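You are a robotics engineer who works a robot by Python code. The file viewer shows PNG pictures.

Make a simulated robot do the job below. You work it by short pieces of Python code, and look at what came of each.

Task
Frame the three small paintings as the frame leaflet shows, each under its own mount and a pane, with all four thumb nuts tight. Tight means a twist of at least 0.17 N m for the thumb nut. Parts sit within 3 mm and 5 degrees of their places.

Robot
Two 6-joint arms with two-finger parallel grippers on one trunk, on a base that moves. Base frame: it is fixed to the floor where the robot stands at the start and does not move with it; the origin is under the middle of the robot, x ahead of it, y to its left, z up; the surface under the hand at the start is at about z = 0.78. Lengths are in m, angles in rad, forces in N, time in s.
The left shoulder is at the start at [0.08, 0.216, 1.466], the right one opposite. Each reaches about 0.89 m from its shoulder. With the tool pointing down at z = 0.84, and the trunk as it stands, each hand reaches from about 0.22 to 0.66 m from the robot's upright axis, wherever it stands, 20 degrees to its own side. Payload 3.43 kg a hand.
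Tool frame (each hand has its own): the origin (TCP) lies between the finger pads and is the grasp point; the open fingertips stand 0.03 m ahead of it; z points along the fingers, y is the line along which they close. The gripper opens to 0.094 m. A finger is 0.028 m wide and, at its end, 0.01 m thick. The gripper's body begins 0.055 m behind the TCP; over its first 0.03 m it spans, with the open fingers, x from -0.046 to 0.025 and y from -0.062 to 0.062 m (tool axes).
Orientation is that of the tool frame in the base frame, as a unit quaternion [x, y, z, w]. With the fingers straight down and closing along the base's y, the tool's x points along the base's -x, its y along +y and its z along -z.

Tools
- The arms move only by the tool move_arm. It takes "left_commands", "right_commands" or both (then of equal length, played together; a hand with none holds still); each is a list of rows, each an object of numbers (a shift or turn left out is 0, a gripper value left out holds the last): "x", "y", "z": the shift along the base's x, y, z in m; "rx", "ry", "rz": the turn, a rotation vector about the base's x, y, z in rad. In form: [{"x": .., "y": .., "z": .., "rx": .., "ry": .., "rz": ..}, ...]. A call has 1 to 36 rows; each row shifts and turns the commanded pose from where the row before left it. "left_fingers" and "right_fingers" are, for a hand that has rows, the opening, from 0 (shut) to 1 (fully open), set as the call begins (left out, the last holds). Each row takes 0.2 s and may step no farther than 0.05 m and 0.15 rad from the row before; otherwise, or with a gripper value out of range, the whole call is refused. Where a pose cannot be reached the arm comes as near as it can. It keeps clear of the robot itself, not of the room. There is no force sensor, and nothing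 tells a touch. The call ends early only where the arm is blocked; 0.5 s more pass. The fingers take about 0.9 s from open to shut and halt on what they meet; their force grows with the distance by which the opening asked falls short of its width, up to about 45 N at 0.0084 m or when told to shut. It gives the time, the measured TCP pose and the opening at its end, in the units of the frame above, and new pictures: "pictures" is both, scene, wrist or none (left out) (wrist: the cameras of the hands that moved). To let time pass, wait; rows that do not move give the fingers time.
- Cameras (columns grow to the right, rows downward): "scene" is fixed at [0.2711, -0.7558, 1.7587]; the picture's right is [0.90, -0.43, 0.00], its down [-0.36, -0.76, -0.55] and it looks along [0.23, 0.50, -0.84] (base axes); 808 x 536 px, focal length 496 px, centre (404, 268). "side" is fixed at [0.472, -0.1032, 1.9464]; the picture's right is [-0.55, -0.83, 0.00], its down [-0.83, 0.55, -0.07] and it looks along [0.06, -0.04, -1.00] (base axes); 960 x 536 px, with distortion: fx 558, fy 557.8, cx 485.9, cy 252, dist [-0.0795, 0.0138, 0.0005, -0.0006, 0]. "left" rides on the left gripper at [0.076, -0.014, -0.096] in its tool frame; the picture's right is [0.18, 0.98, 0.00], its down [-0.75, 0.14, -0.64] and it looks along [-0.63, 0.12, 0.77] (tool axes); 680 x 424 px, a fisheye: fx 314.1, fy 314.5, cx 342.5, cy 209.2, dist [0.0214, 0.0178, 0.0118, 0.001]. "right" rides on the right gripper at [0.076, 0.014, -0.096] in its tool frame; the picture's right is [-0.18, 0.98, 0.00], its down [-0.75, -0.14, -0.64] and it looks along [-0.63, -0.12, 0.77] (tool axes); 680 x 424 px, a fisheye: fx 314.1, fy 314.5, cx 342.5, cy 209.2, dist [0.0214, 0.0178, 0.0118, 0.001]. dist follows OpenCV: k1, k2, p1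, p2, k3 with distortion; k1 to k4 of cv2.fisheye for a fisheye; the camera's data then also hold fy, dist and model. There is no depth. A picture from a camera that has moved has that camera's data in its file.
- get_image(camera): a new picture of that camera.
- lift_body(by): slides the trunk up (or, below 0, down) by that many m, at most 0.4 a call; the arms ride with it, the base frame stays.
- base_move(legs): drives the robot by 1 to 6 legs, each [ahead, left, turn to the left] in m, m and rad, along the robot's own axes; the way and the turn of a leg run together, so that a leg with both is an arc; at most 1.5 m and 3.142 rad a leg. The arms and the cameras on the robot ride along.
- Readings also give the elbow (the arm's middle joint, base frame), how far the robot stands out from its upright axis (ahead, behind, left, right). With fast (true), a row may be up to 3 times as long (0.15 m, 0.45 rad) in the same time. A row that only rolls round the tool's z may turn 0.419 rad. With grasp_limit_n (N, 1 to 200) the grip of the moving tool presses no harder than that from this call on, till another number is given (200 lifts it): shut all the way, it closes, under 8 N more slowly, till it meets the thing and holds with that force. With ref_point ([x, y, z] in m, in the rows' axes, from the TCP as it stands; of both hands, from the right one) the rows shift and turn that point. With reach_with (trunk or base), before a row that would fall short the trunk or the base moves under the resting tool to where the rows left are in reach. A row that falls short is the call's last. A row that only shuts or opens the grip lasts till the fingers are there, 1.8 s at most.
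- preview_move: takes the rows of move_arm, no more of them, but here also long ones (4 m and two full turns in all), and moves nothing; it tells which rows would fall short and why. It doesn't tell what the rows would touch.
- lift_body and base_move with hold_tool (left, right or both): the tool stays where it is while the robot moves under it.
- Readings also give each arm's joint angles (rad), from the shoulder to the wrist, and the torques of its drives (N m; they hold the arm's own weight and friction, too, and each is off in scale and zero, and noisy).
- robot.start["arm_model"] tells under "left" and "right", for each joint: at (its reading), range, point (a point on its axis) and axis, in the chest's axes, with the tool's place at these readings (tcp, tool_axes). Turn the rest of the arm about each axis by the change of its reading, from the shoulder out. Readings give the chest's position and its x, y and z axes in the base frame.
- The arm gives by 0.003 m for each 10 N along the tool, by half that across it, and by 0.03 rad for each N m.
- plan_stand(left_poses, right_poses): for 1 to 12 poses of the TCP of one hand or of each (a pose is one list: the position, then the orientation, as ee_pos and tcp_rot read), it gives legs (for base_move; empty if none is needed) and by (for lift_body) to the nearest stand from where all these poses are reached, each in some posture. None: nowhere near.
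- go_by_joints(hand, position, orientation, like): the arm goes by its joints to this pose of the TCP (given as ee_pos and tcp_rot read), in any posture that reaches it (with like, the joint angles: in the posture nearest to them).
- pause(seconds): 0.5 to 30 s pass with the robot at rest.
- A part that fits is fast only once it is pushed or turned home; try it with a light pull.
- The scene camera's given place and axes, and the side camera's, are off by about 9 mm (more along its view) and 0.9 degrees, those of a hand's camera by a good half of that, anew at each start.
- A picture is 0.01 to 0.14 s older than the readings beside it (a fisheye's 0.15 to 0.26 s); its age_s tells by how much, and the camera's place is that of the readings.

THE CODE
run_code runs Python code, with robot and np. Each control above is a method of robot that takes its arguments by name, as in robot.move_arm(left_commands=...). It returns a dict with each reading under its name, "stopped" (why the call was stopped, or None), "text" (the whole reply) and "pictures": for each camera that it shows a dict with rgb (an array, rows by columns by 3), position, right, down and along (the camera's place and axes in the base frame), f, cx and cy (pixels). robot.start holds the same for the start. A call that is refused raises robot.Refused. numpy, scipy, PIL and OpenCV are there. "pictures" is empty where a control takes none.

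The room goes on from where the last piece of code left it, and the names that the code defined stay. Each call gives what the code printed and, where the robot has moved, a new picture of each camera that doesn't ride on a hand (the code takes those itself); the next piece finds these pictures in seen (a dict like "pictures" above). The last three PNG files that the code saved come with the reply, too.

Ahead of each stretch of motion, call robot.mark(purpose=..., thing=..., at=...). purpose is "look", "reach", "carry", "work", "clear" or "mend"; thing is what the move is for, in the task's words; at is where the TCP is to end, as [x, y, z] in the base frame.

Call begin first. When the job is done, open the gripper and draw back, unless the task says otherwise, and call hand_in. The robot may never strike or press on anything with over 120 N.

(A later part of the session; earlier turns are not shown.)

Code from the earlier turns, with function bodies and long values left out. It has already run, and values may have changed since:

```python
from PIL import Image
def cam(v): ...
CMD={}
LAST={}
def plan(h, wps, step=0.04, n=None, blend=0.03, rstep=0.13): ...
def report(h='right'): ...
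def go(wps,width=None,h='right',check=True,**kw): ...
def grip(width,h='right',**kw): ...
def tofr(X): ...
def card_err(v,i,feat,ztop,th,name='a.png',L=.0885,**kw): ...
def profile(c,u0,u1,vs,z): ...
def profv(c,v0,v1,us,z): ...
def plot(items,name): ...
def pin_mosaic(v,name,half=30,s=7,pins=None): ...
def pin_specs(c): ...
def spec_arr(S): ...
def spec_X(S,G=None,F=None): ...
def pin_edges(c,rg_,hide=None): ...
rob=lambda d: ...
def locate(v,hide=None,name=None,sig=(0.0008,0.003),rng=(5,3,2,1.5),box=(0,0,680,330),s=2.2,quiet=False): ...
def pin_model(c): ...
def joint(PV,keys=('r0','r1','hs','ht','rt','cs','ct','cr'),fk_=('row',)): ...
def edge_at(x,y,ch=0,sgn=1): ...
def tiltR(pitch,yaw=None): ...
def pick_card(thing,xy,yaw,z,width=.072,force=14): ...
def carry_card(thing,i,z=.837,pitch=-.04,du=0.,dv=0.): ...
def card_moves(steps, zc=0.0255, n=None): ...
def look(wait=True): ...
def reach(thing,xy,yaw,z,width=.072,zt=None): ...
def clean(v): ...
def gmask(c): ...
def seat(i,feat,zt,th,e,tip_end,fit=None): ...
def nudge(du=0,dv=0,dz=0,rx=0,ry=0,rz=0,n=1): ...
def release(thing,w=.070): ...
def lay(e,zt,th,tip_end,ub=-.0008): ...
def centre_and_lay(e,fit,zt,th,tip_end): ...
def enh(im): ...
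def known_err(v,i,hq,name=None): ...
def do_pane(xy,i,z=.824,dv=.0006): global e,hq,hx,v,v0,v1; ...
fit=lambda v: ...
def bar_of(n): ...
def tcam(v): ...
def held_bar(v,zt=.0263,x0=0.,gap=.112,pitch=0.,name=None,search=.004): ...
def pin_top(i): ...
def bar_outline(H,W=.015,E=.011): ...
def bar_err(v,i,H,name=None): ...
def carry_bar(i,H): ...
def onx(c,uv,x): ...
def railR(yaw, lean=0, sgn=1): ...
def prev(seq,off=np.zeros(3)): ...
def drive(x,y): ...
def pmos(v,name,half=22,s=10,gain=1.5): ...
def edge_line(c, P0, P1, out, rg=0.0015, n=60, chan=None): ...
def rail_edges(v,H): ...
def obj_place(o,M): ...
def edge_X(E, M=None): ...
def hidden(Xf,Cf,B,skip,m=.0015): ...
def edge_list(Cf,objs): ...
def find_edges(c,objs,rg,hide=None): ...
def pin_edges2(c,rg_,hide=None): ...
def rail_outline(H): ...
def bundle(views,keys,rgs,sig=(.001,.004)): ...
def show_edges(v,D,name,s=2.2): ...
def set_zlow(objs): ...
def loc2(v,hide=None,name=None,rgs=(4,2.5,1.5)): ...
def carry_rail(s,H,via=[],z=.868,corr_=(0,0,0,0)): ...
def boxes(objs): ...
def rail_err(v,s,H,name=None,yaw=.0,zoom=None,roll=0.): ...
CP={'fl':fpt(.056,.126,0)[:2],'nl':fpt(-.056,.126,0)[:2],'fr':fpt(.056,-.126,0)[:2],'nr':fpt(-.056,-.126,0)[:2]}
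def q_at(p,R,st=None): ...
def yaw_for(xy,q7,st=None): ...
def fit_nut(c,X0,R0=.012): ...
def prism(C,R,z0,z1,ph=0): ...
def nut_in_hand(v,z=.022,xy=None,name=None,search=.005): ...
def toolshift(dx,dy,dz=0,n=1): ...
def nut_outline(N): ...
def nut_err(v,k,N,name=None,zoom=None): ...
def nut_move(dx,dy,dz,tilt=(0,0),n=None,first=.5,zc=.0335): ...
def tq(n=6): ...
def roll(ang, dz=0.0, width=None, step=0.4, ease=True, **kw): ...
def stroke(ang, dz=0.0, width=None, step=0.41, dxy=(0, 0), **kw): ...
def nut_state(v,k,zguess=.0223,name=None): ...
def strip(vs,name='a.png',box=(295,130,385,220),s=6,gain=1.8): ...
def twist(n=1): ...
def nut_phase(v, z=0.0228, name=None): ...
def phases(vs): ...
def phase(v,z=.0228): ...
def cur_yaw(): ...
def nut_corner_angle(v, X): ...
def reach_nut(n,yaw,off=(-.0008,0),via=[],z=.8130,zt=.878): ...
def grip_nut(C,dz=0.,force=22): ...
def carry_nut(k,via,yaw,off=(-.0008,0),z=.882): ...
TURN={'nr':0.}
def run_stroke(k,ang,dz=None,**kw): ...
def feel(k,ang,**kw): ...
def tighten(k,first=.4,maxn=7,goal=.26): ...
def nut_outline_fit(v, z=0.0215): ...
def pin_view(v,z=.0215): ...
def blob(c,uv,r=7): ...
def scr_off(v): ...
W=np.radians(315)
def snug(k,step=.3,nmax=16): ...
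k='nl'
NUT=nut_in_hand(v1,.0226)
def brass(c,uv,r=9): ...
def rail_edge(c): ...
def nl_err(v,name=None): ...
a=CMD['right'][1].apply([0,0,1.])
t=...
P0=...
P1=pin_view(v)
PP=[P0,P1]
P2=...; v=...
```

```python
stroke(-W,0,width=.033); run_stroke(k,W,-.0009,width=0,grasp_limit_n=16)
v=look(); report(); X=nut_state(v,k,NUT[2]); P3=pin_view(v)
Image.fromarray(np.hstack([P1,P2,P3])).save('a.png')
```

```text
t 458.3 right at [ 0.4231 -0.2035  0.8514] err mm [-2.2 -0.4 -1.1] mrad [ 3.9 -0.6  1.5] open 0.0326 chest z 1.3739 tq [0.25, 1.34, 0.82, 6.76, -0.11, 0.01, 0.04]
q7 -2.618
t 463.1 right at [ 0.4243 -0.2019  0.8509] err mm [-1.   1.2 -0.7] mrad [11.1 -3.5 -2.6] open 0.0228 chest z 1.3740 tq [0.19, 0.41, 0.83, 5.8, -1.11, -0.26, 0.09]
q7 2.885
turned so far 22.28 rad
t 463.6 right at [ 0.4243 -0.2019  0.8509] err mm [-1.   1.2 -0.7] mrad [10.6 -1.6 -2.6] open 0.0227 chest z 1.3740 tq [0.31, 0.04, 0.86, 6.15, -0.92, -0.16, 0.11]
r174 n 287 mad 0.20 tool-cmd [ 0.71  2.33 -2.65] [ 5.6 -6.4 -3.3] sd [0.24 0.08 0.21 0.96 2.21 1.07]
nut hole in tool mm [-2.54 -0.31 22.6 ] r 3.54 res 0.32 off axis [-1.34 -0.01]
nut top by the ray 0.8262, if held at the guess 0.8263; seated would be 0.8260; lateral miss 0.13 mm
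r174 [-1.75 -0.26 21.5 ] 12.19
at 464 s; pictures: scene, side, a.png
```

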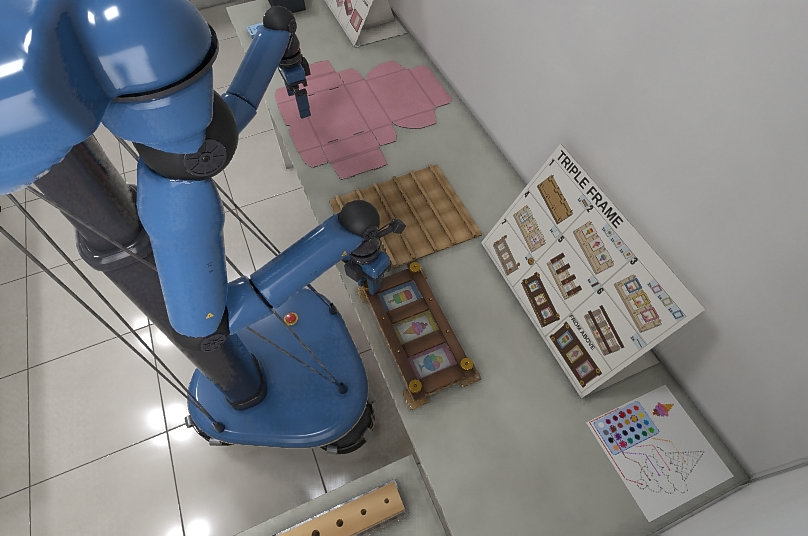

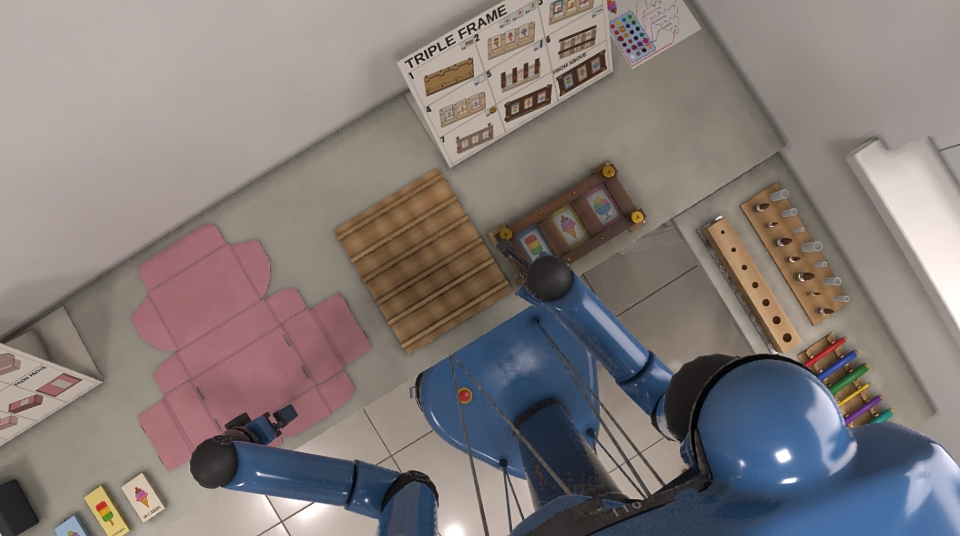

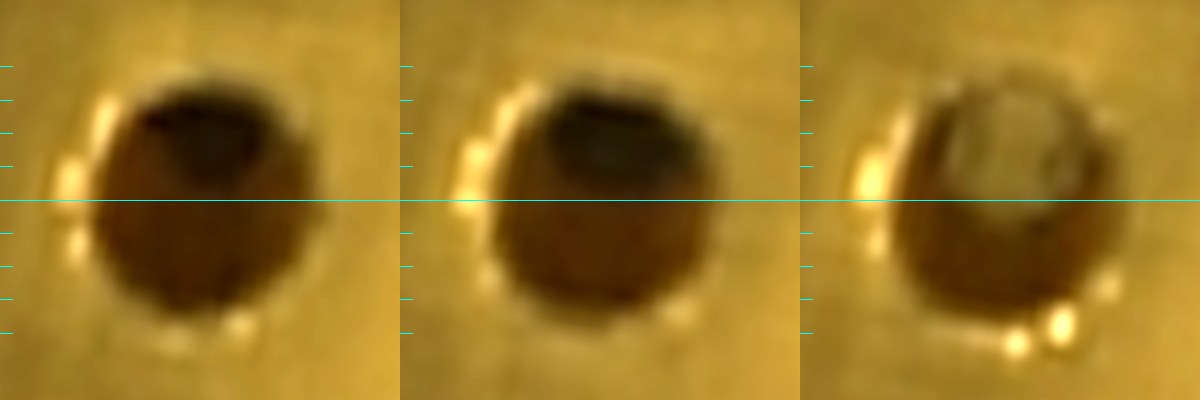

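```python
stroke(-W,0,width=.033); run_stroke(k,3.0,-.0005,width=0,grasp_limit_n=16)
v=look(); report(); X=nut_state(v,k,NUT[2]); P4=pin_view(v)
Image.fromarray(np.vstack([np.hstack([P3,P4,pin_view('r164')]),np.hstack([pin_view('r151'),pin_view('r165'),pin_view('r155')])])).save('a.png')
```

```text
t 467.4 right at [ 0.423  -0.2022  0.8499] err mm [-2.3  0.9 -1.7] mrad [-0.3 -2.   3.5] open 0.0322 chest z 1.3739 tq [-0.31, 1.15, 0.8, 6.93, -0.11, 0.17, 0.07]
q7 -2.615
t 470.6 right at [ 0.4215 -0.2015  0.8486] err mm [-3.8  1.6 -2.5] mrad [ 4.3  3.6 -2.9] open 0.0228 chest z 1.3739 tq [1.08, 2.17, 0.73, 6.83, -1.15, 0.28, 0.11]
q7 0.394
turned so far 25.28 rad
t 471.2 right at [ 0.4215 -0.2015  0.8486] err mm [-3.8  1.6 -2.5] mrad [ 4.3  3.6 -2.9] open 0.0227 chest z 1.3760 tq [1.23, 1.42, 0.93, 7.09, -1.09, 0.31, 0.06]
r175 n 219 mad 0.11 tool-cmd [-2.95  2.58 -1.88] [ 3.2  3.  -2.2] sd [0.28 0.12 0.35 1.37 2.96 1.4 ]
nut hole in tool mm [-2.15 -0.37 22.6 ] r 3.29 res 0.09 off axis [-0.95 -0.07]
nut top by the ray 0.8275, if held at the guess 0.8266; seated would be 0.8260; lateral miss 0.44 mm
r175 [-1.29 -0.25 21.5 ] 12.36
r164 [-0.43 -0.53 21.5 ] 12.13
r151 [-1.71 -0.39 21.5 ] 12.33
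r165 [-2.13 -0.43 21.5 ] 12.53
r155 [ 0.32  0.26 21.5 ] 12.27
at 471 s; pictures: scene, side, a.png
```

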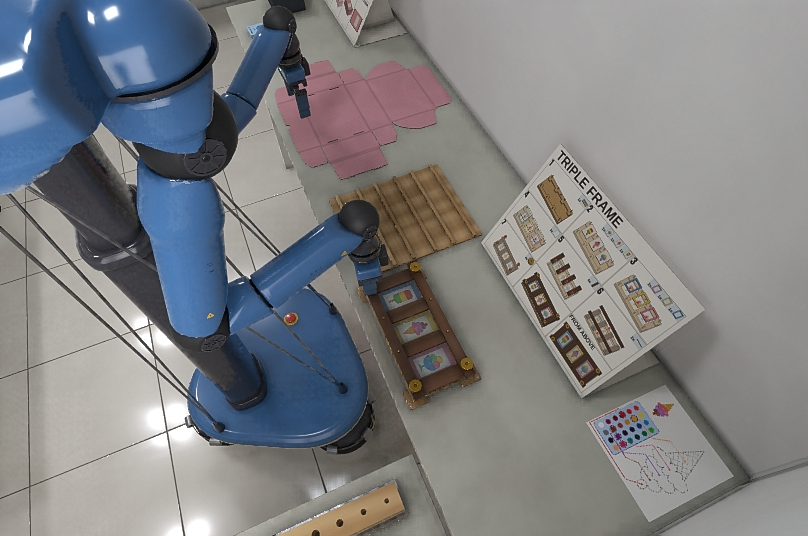

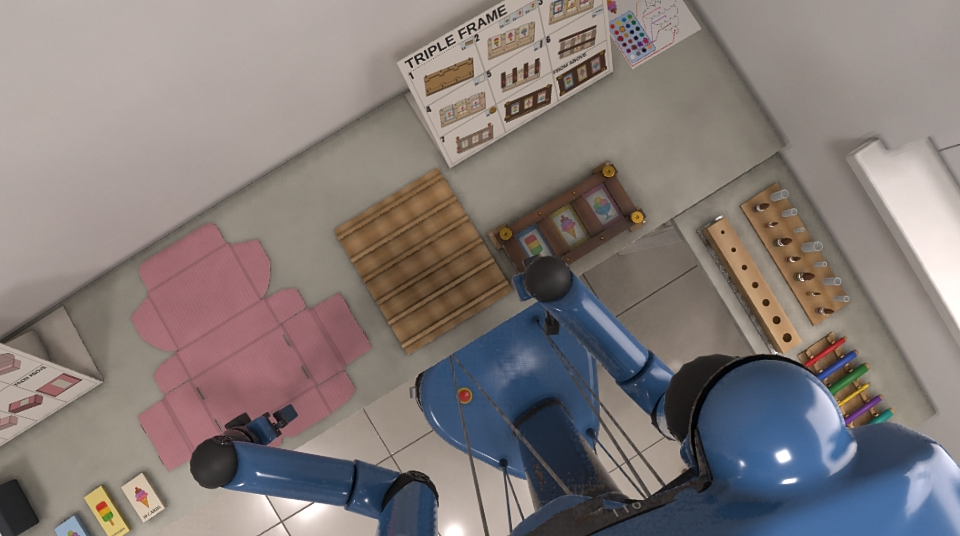

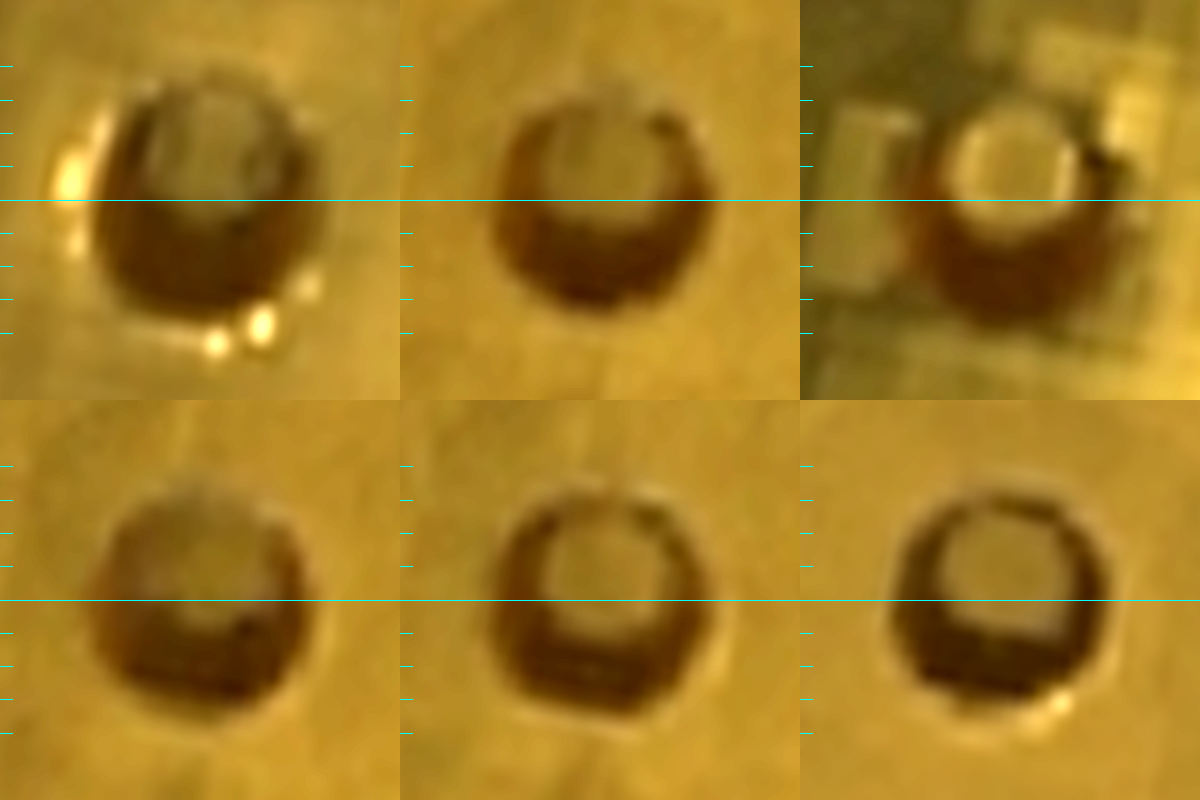

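```python
def snug(k,step=.34,nmax=16):
    for i in range(nmax):
        s=min(step,2.92-LAST['right_joint angles'][6])
        if s<.1: print('out of travel'); return None
        run_stroke(k,s,dz=0.,step=.41)
        T_=LAST['right_joint torques'][6]
        if T_>.145 or LAST['right_opening']>.0233: 
            T2=twist(1); est=(T2[0]-.088+T2[1]-.012)/2; print('rising',T2,est,LAST['right_opening']); return est
    return None
run_stroke(k,.8,-.0002,width=0,grasp_limit_n=26)
est=None
if LAST['right_joint torques'][6]<.145 and LAST['right_opening']<.0233: est=snug(k)
v=look(False); Image.fromarray(np.hstack([P4,pin_view(v),pin_view('r165')])).save('a.png')
```

```text
t 472.2 right at [ 0.4218 -0.2011  0.8485] err mm [-3.5  2.  -2.4] mrad [ 4.6  4.3 -1.4] open 0.0225 chest z 1.3761 tq [2.26, 1.36, 0.77, 6.65, -1.72, 0.38, 0.15]
q7 1.187
turned so far 26.08 rad
r176 [-1.23 -0.54 21.5 ] 12.38
r165 [-2.13 -0.43 21.5 ] 12.53
at 472 s; pictures: scene, side, a.png
```

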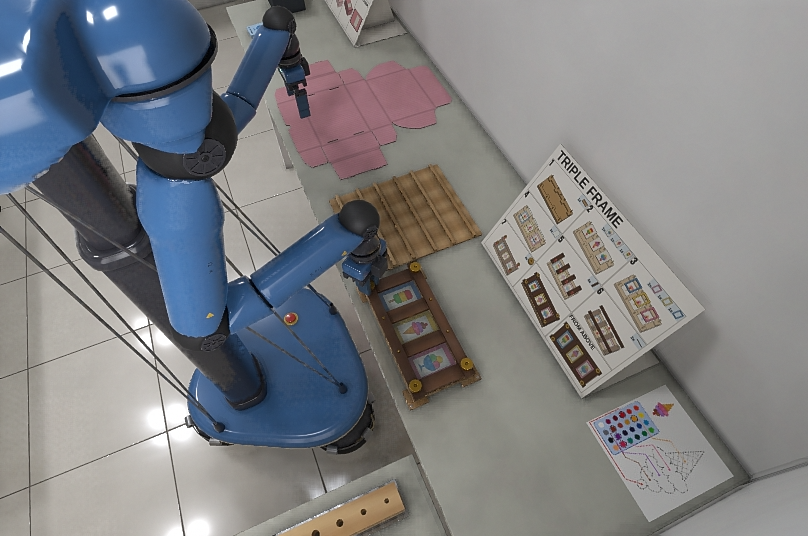

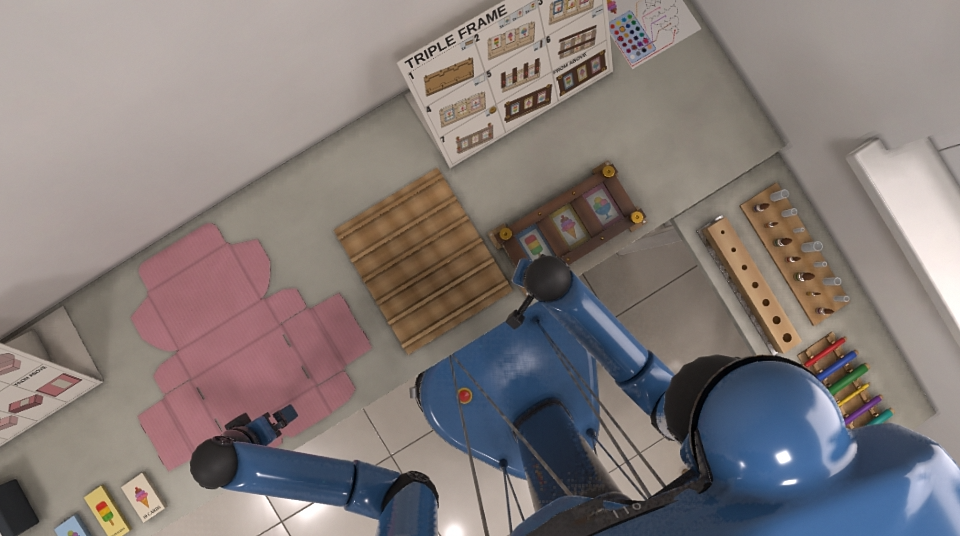

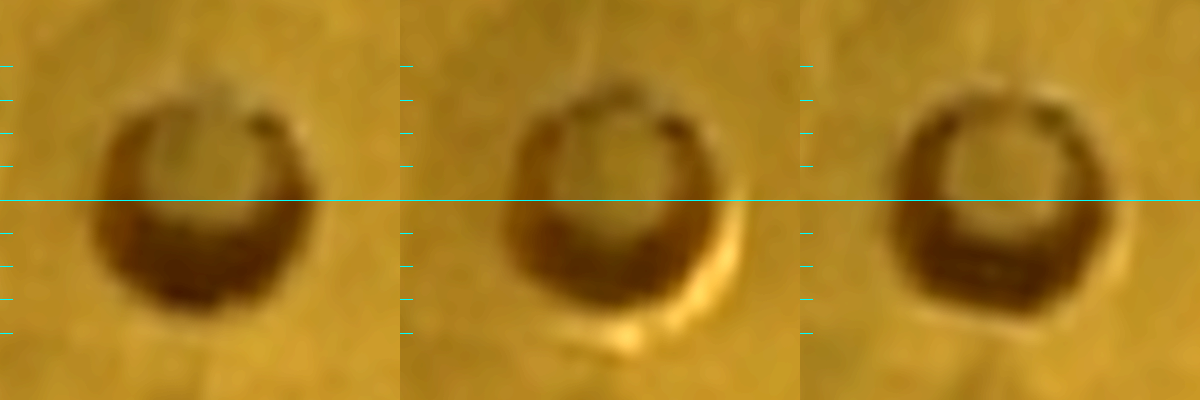

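```python
run_stroke(k,.28,dz=0.,step=.41,dxy=(.0002,.0007))
if LAST['right_joint torques'][6]<.145 and LAST['right_opening']<.0233: est=snug(k,.3)
else: print(twist(1))
```

```text
t 472.7 right at [ 0.4224 -0.2     0.8482] err mm [-3.1  2.4 -2.7] mrad [7.9 4.1 1.6] open 0.0225 chest z 1.3760 tq [1.01, 2.34, 0.8, 7.11, -1.56, 0.36, 0.23]
q7 1.464
turned so far 26.36 rad
[0.23, 0.19]
at 473 s; pictures: scene, side
```

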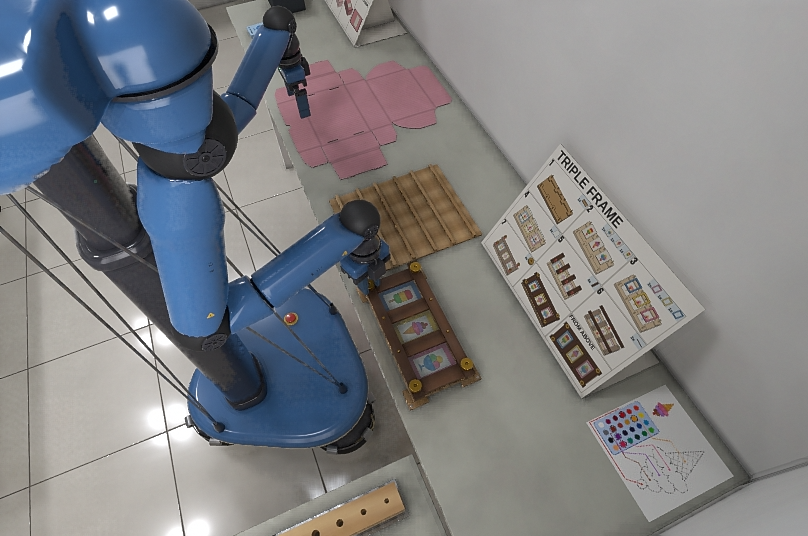

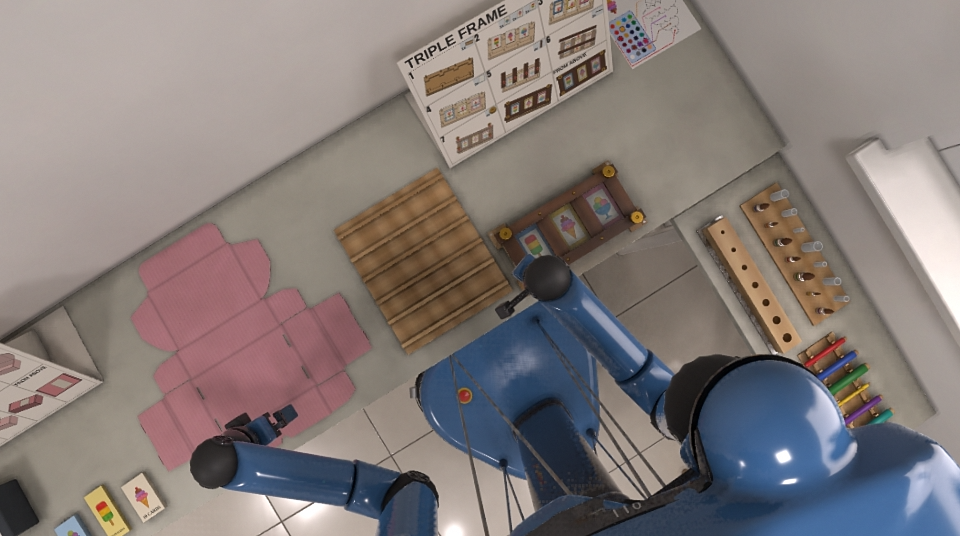

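```python
est=feel(k,.25,dz=0.,width=0,grasp_limit_n=28)
```

```text
t 474.0 right at [ 0.4226 -0.2002  0.8482] err mm [-2.9  2.2 -2.7] mrad [5.5 5.8 9.9] open 0.0225 chest z 1.3760 tq [0.77, 1.68, 0.61, 6.79, -1.18, -0.04, 0.39]
q7 1.707
turned so far 26.61 rad
twist readings [0.39, 0.35] -> 0.32 N m opening 0.0225
at 474 s; pictures: scene, side
```

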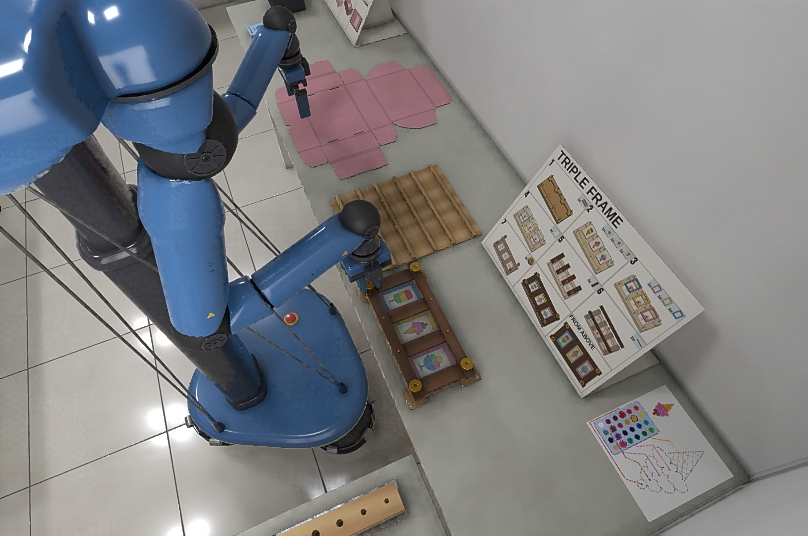

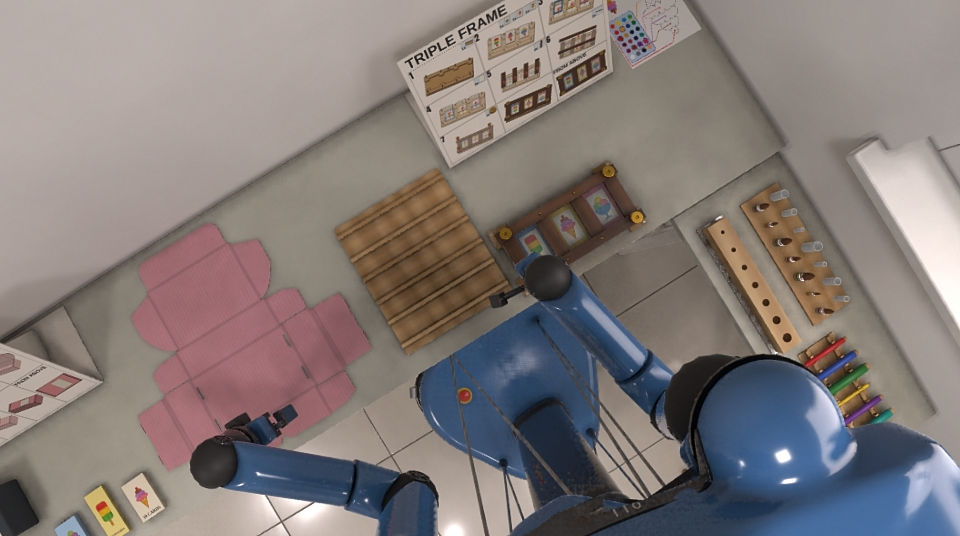

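```python
p=CMD['right'][0]; wp=[([p[0],p[1],.890],None),([.46,-.085,.912],None)]
rows,end=plan('right',wp,blend=.02); t=robot.preview_move(right_commands=rows)['text']; print(t)
if 'fall short' not in t:
    robot.mark(purpose='clear',thing='the framed paintings',at=[.46,-.085,.912])
    grip(.045); go(wp,blend=.02,width=.094)
    v=look(); Image.fromarray(cam(v)['rgb']).resize((1700,1060),Image.LANCZOS).save('a.png')
```

```text
every row is in reach
t 475.2 right at [ 0.4244 -0.2033  0.8482] err mm [-1.1 -0.9 -2.7] mrad [ 5.7 -2.7  2.8] open 0.0453 chest z 1.3752 tq [-0.74, 0.85, 0.8, 7.34, -0.1, 0.18, 0.08]
t 477.1 right at [ 0.458  -0.0856  0.908 ] err mm [-2.  -0.6 -4. ] mrad [ 2.9 -2.7  2.8] open 0.0938 chest z 1.3752 tq [0.41, 5.24, 0.66, 7.0, 0.03, 0.18, 0.03]
at 478 s; pictures: scene, side, a.png
```

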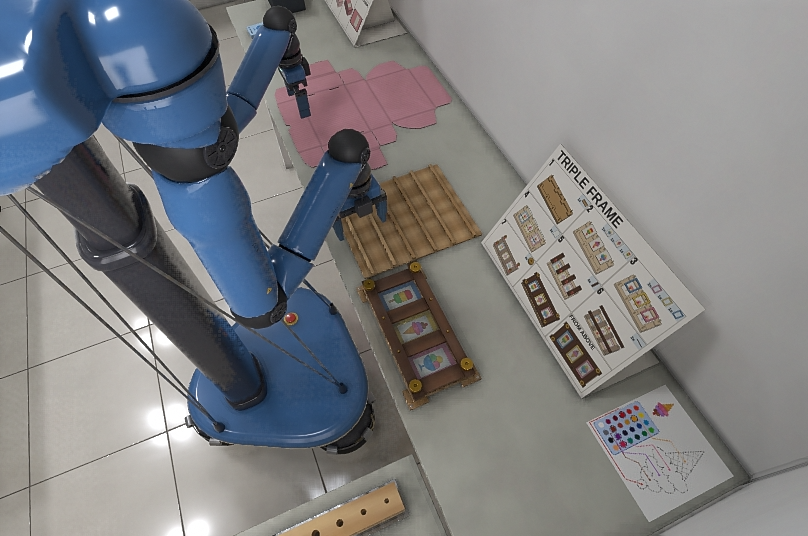

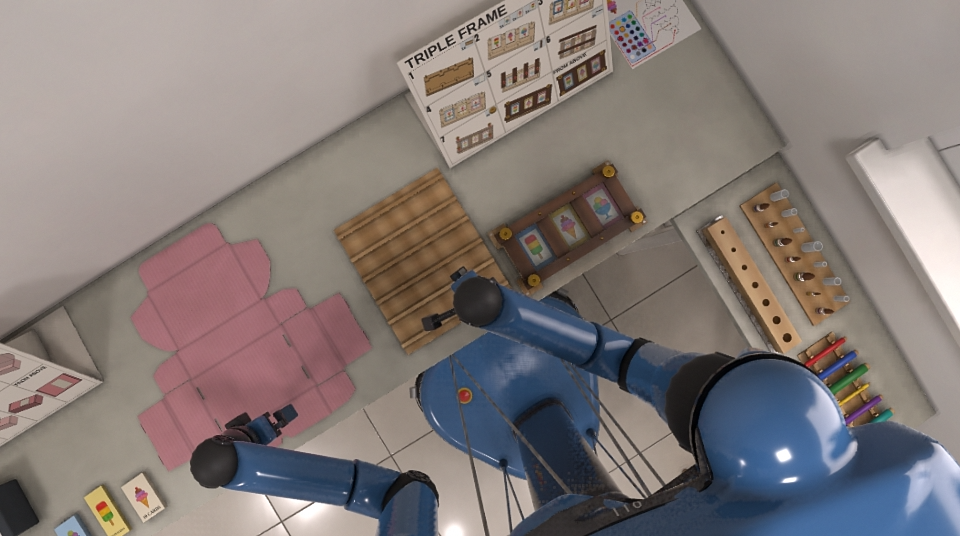

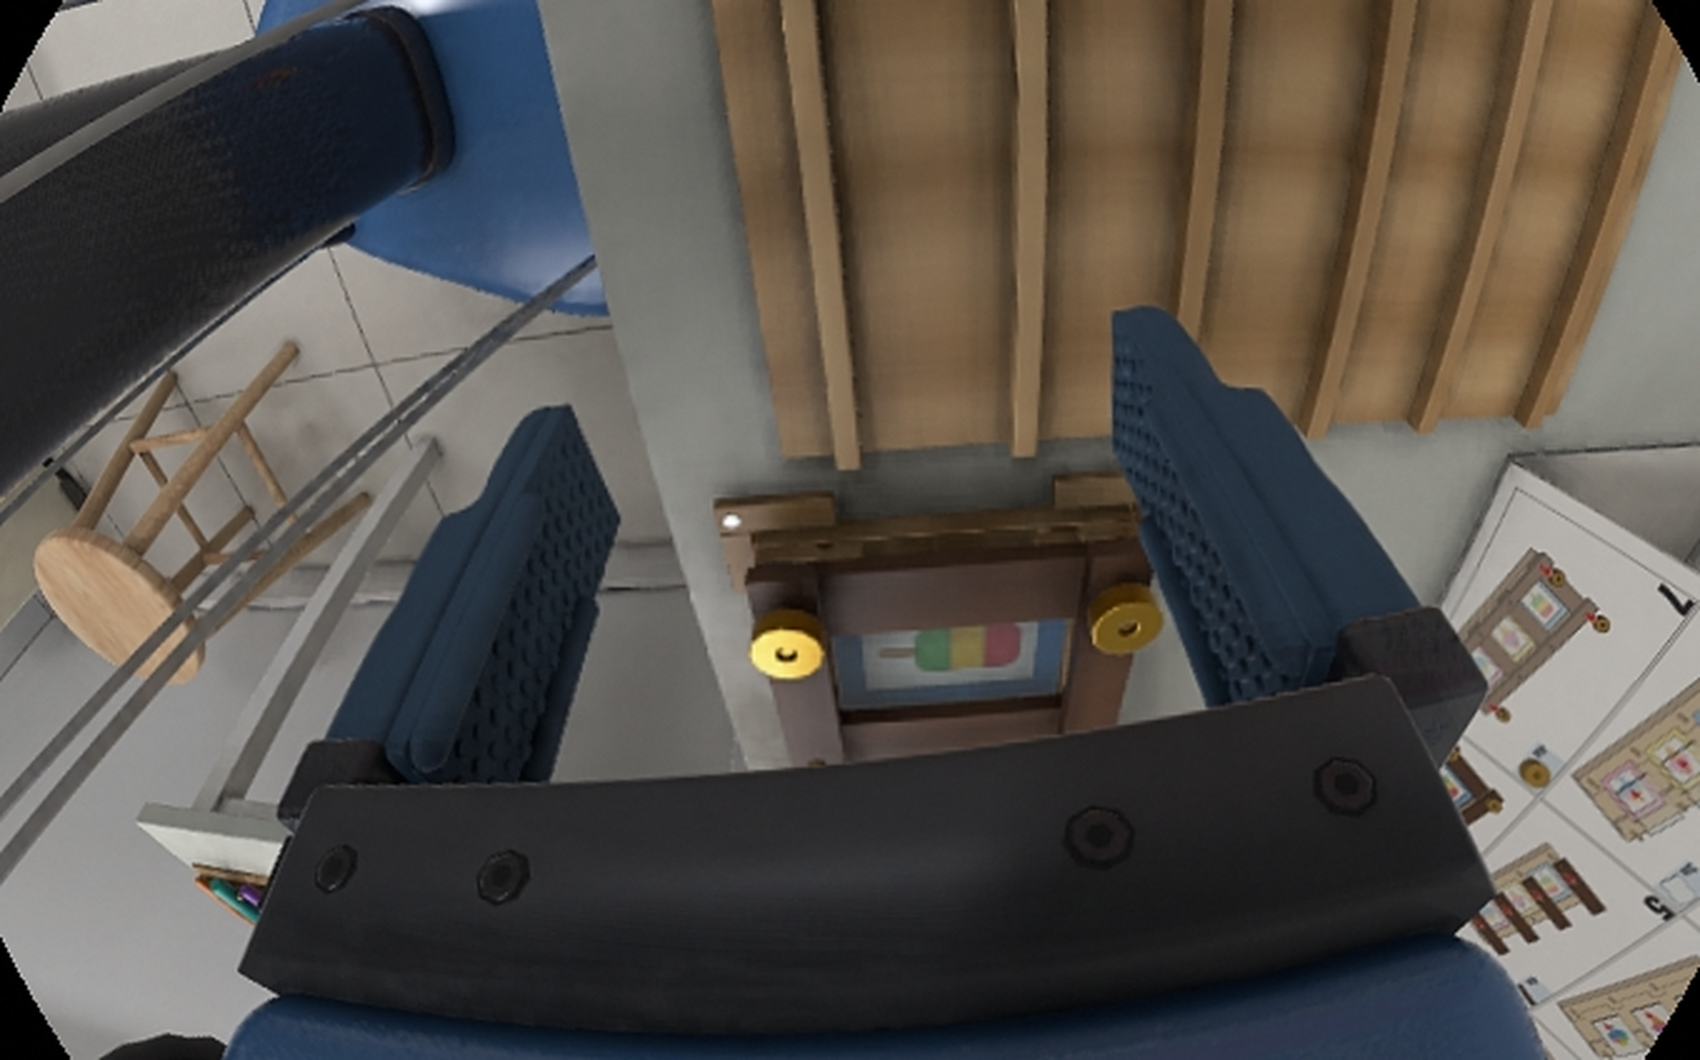

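```python
sc=seen['scene']['rgb']; sd=seen['side']['rgb']
A=Image.fromarray(sc).crop((340,245,640,425)).resize((1500,900),Image.LANCZOS); A.save('a.png')
B=Image.fromarray(sd).crop((470,30,670,310)).resize((1000,1400),Image.LANCZOS); B.save('b.png')
s0=robot.start['pictures']; print(list(s0))
Image.fromarray(np.vstack([s0['side']['rgb'],sd])).save('c.png')
```

```text
['scene', 'right', 'left', 'side']
at 478 s; pictures: a.png, b.png, c.png
```

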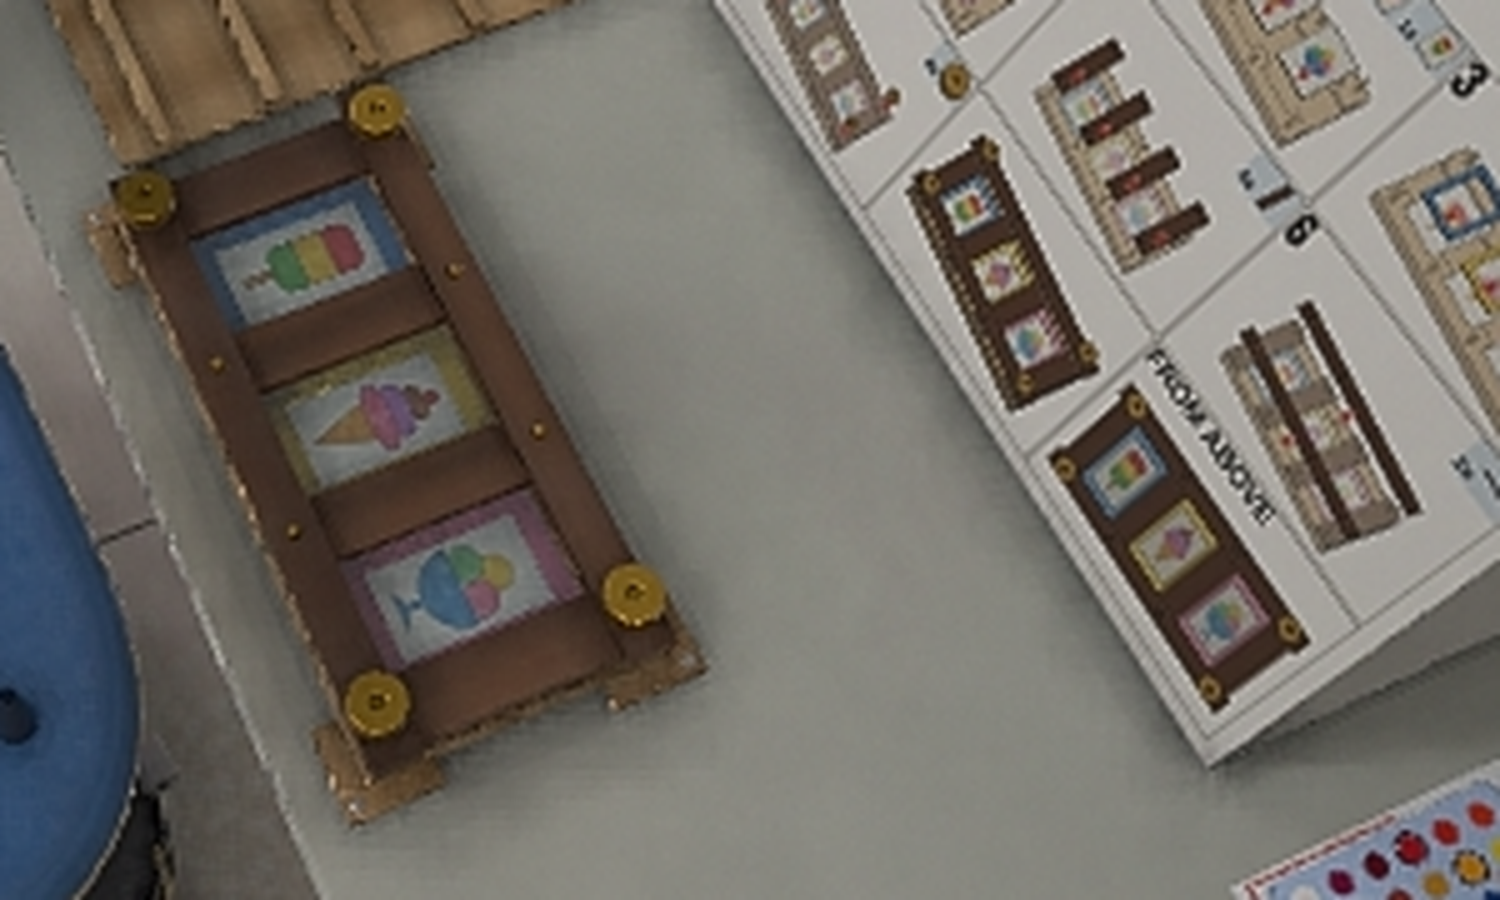

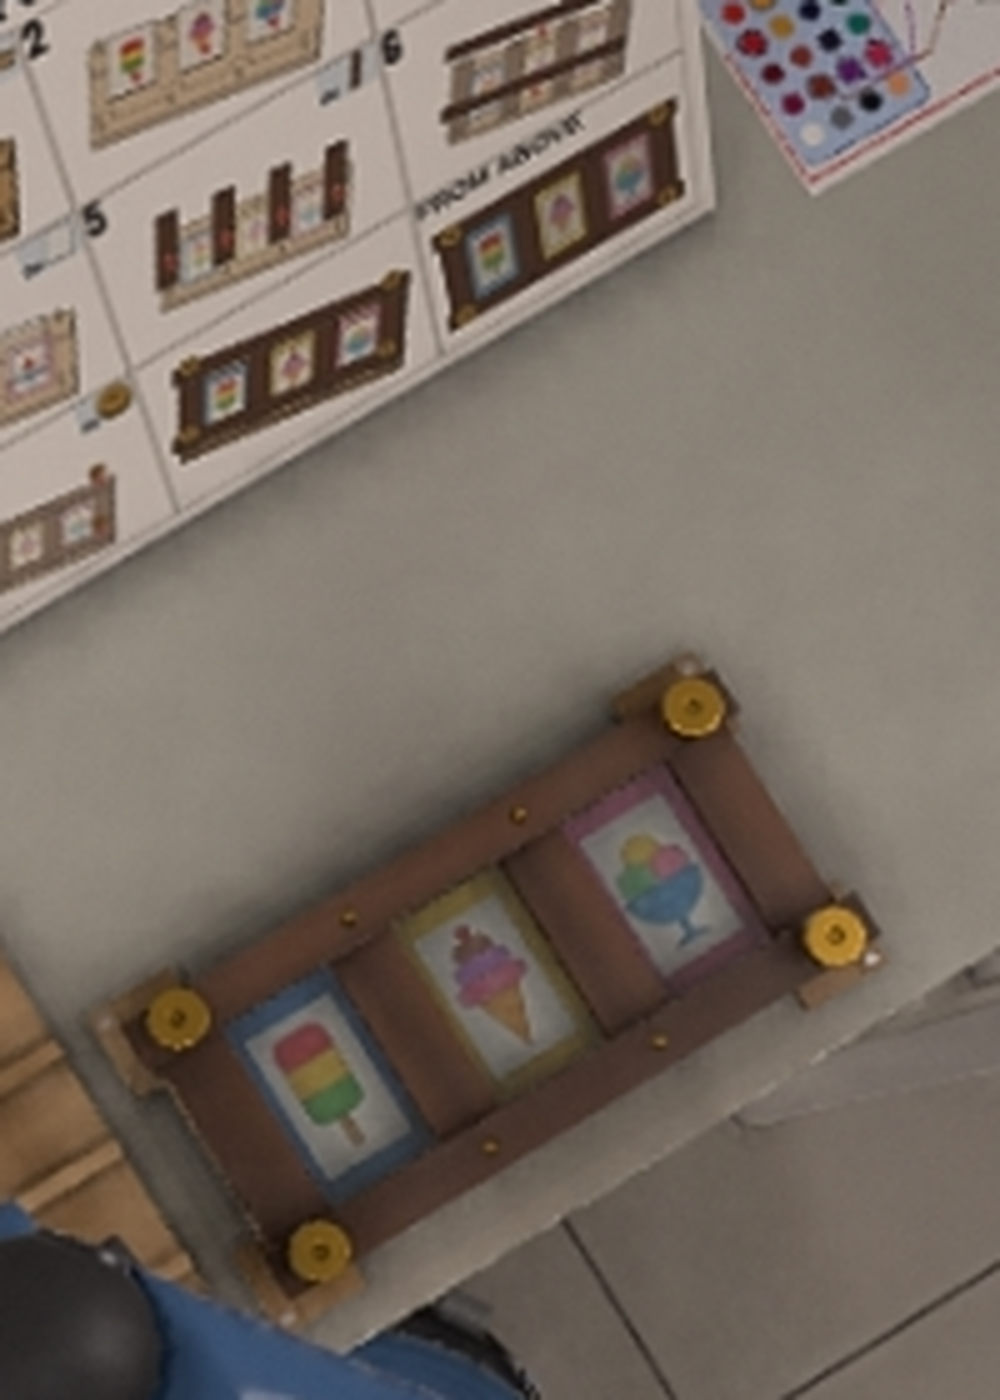

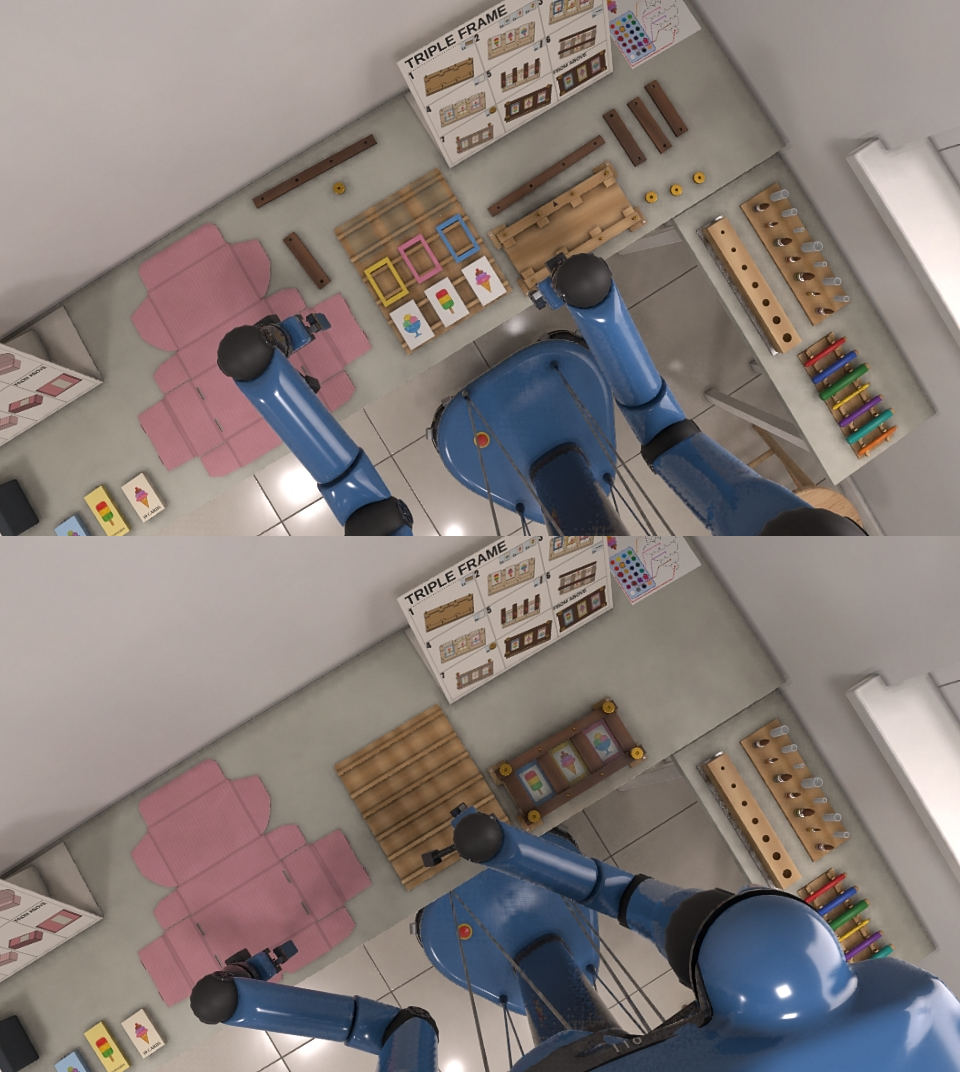

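Request:
hand_in()

```text
Handed in.
```

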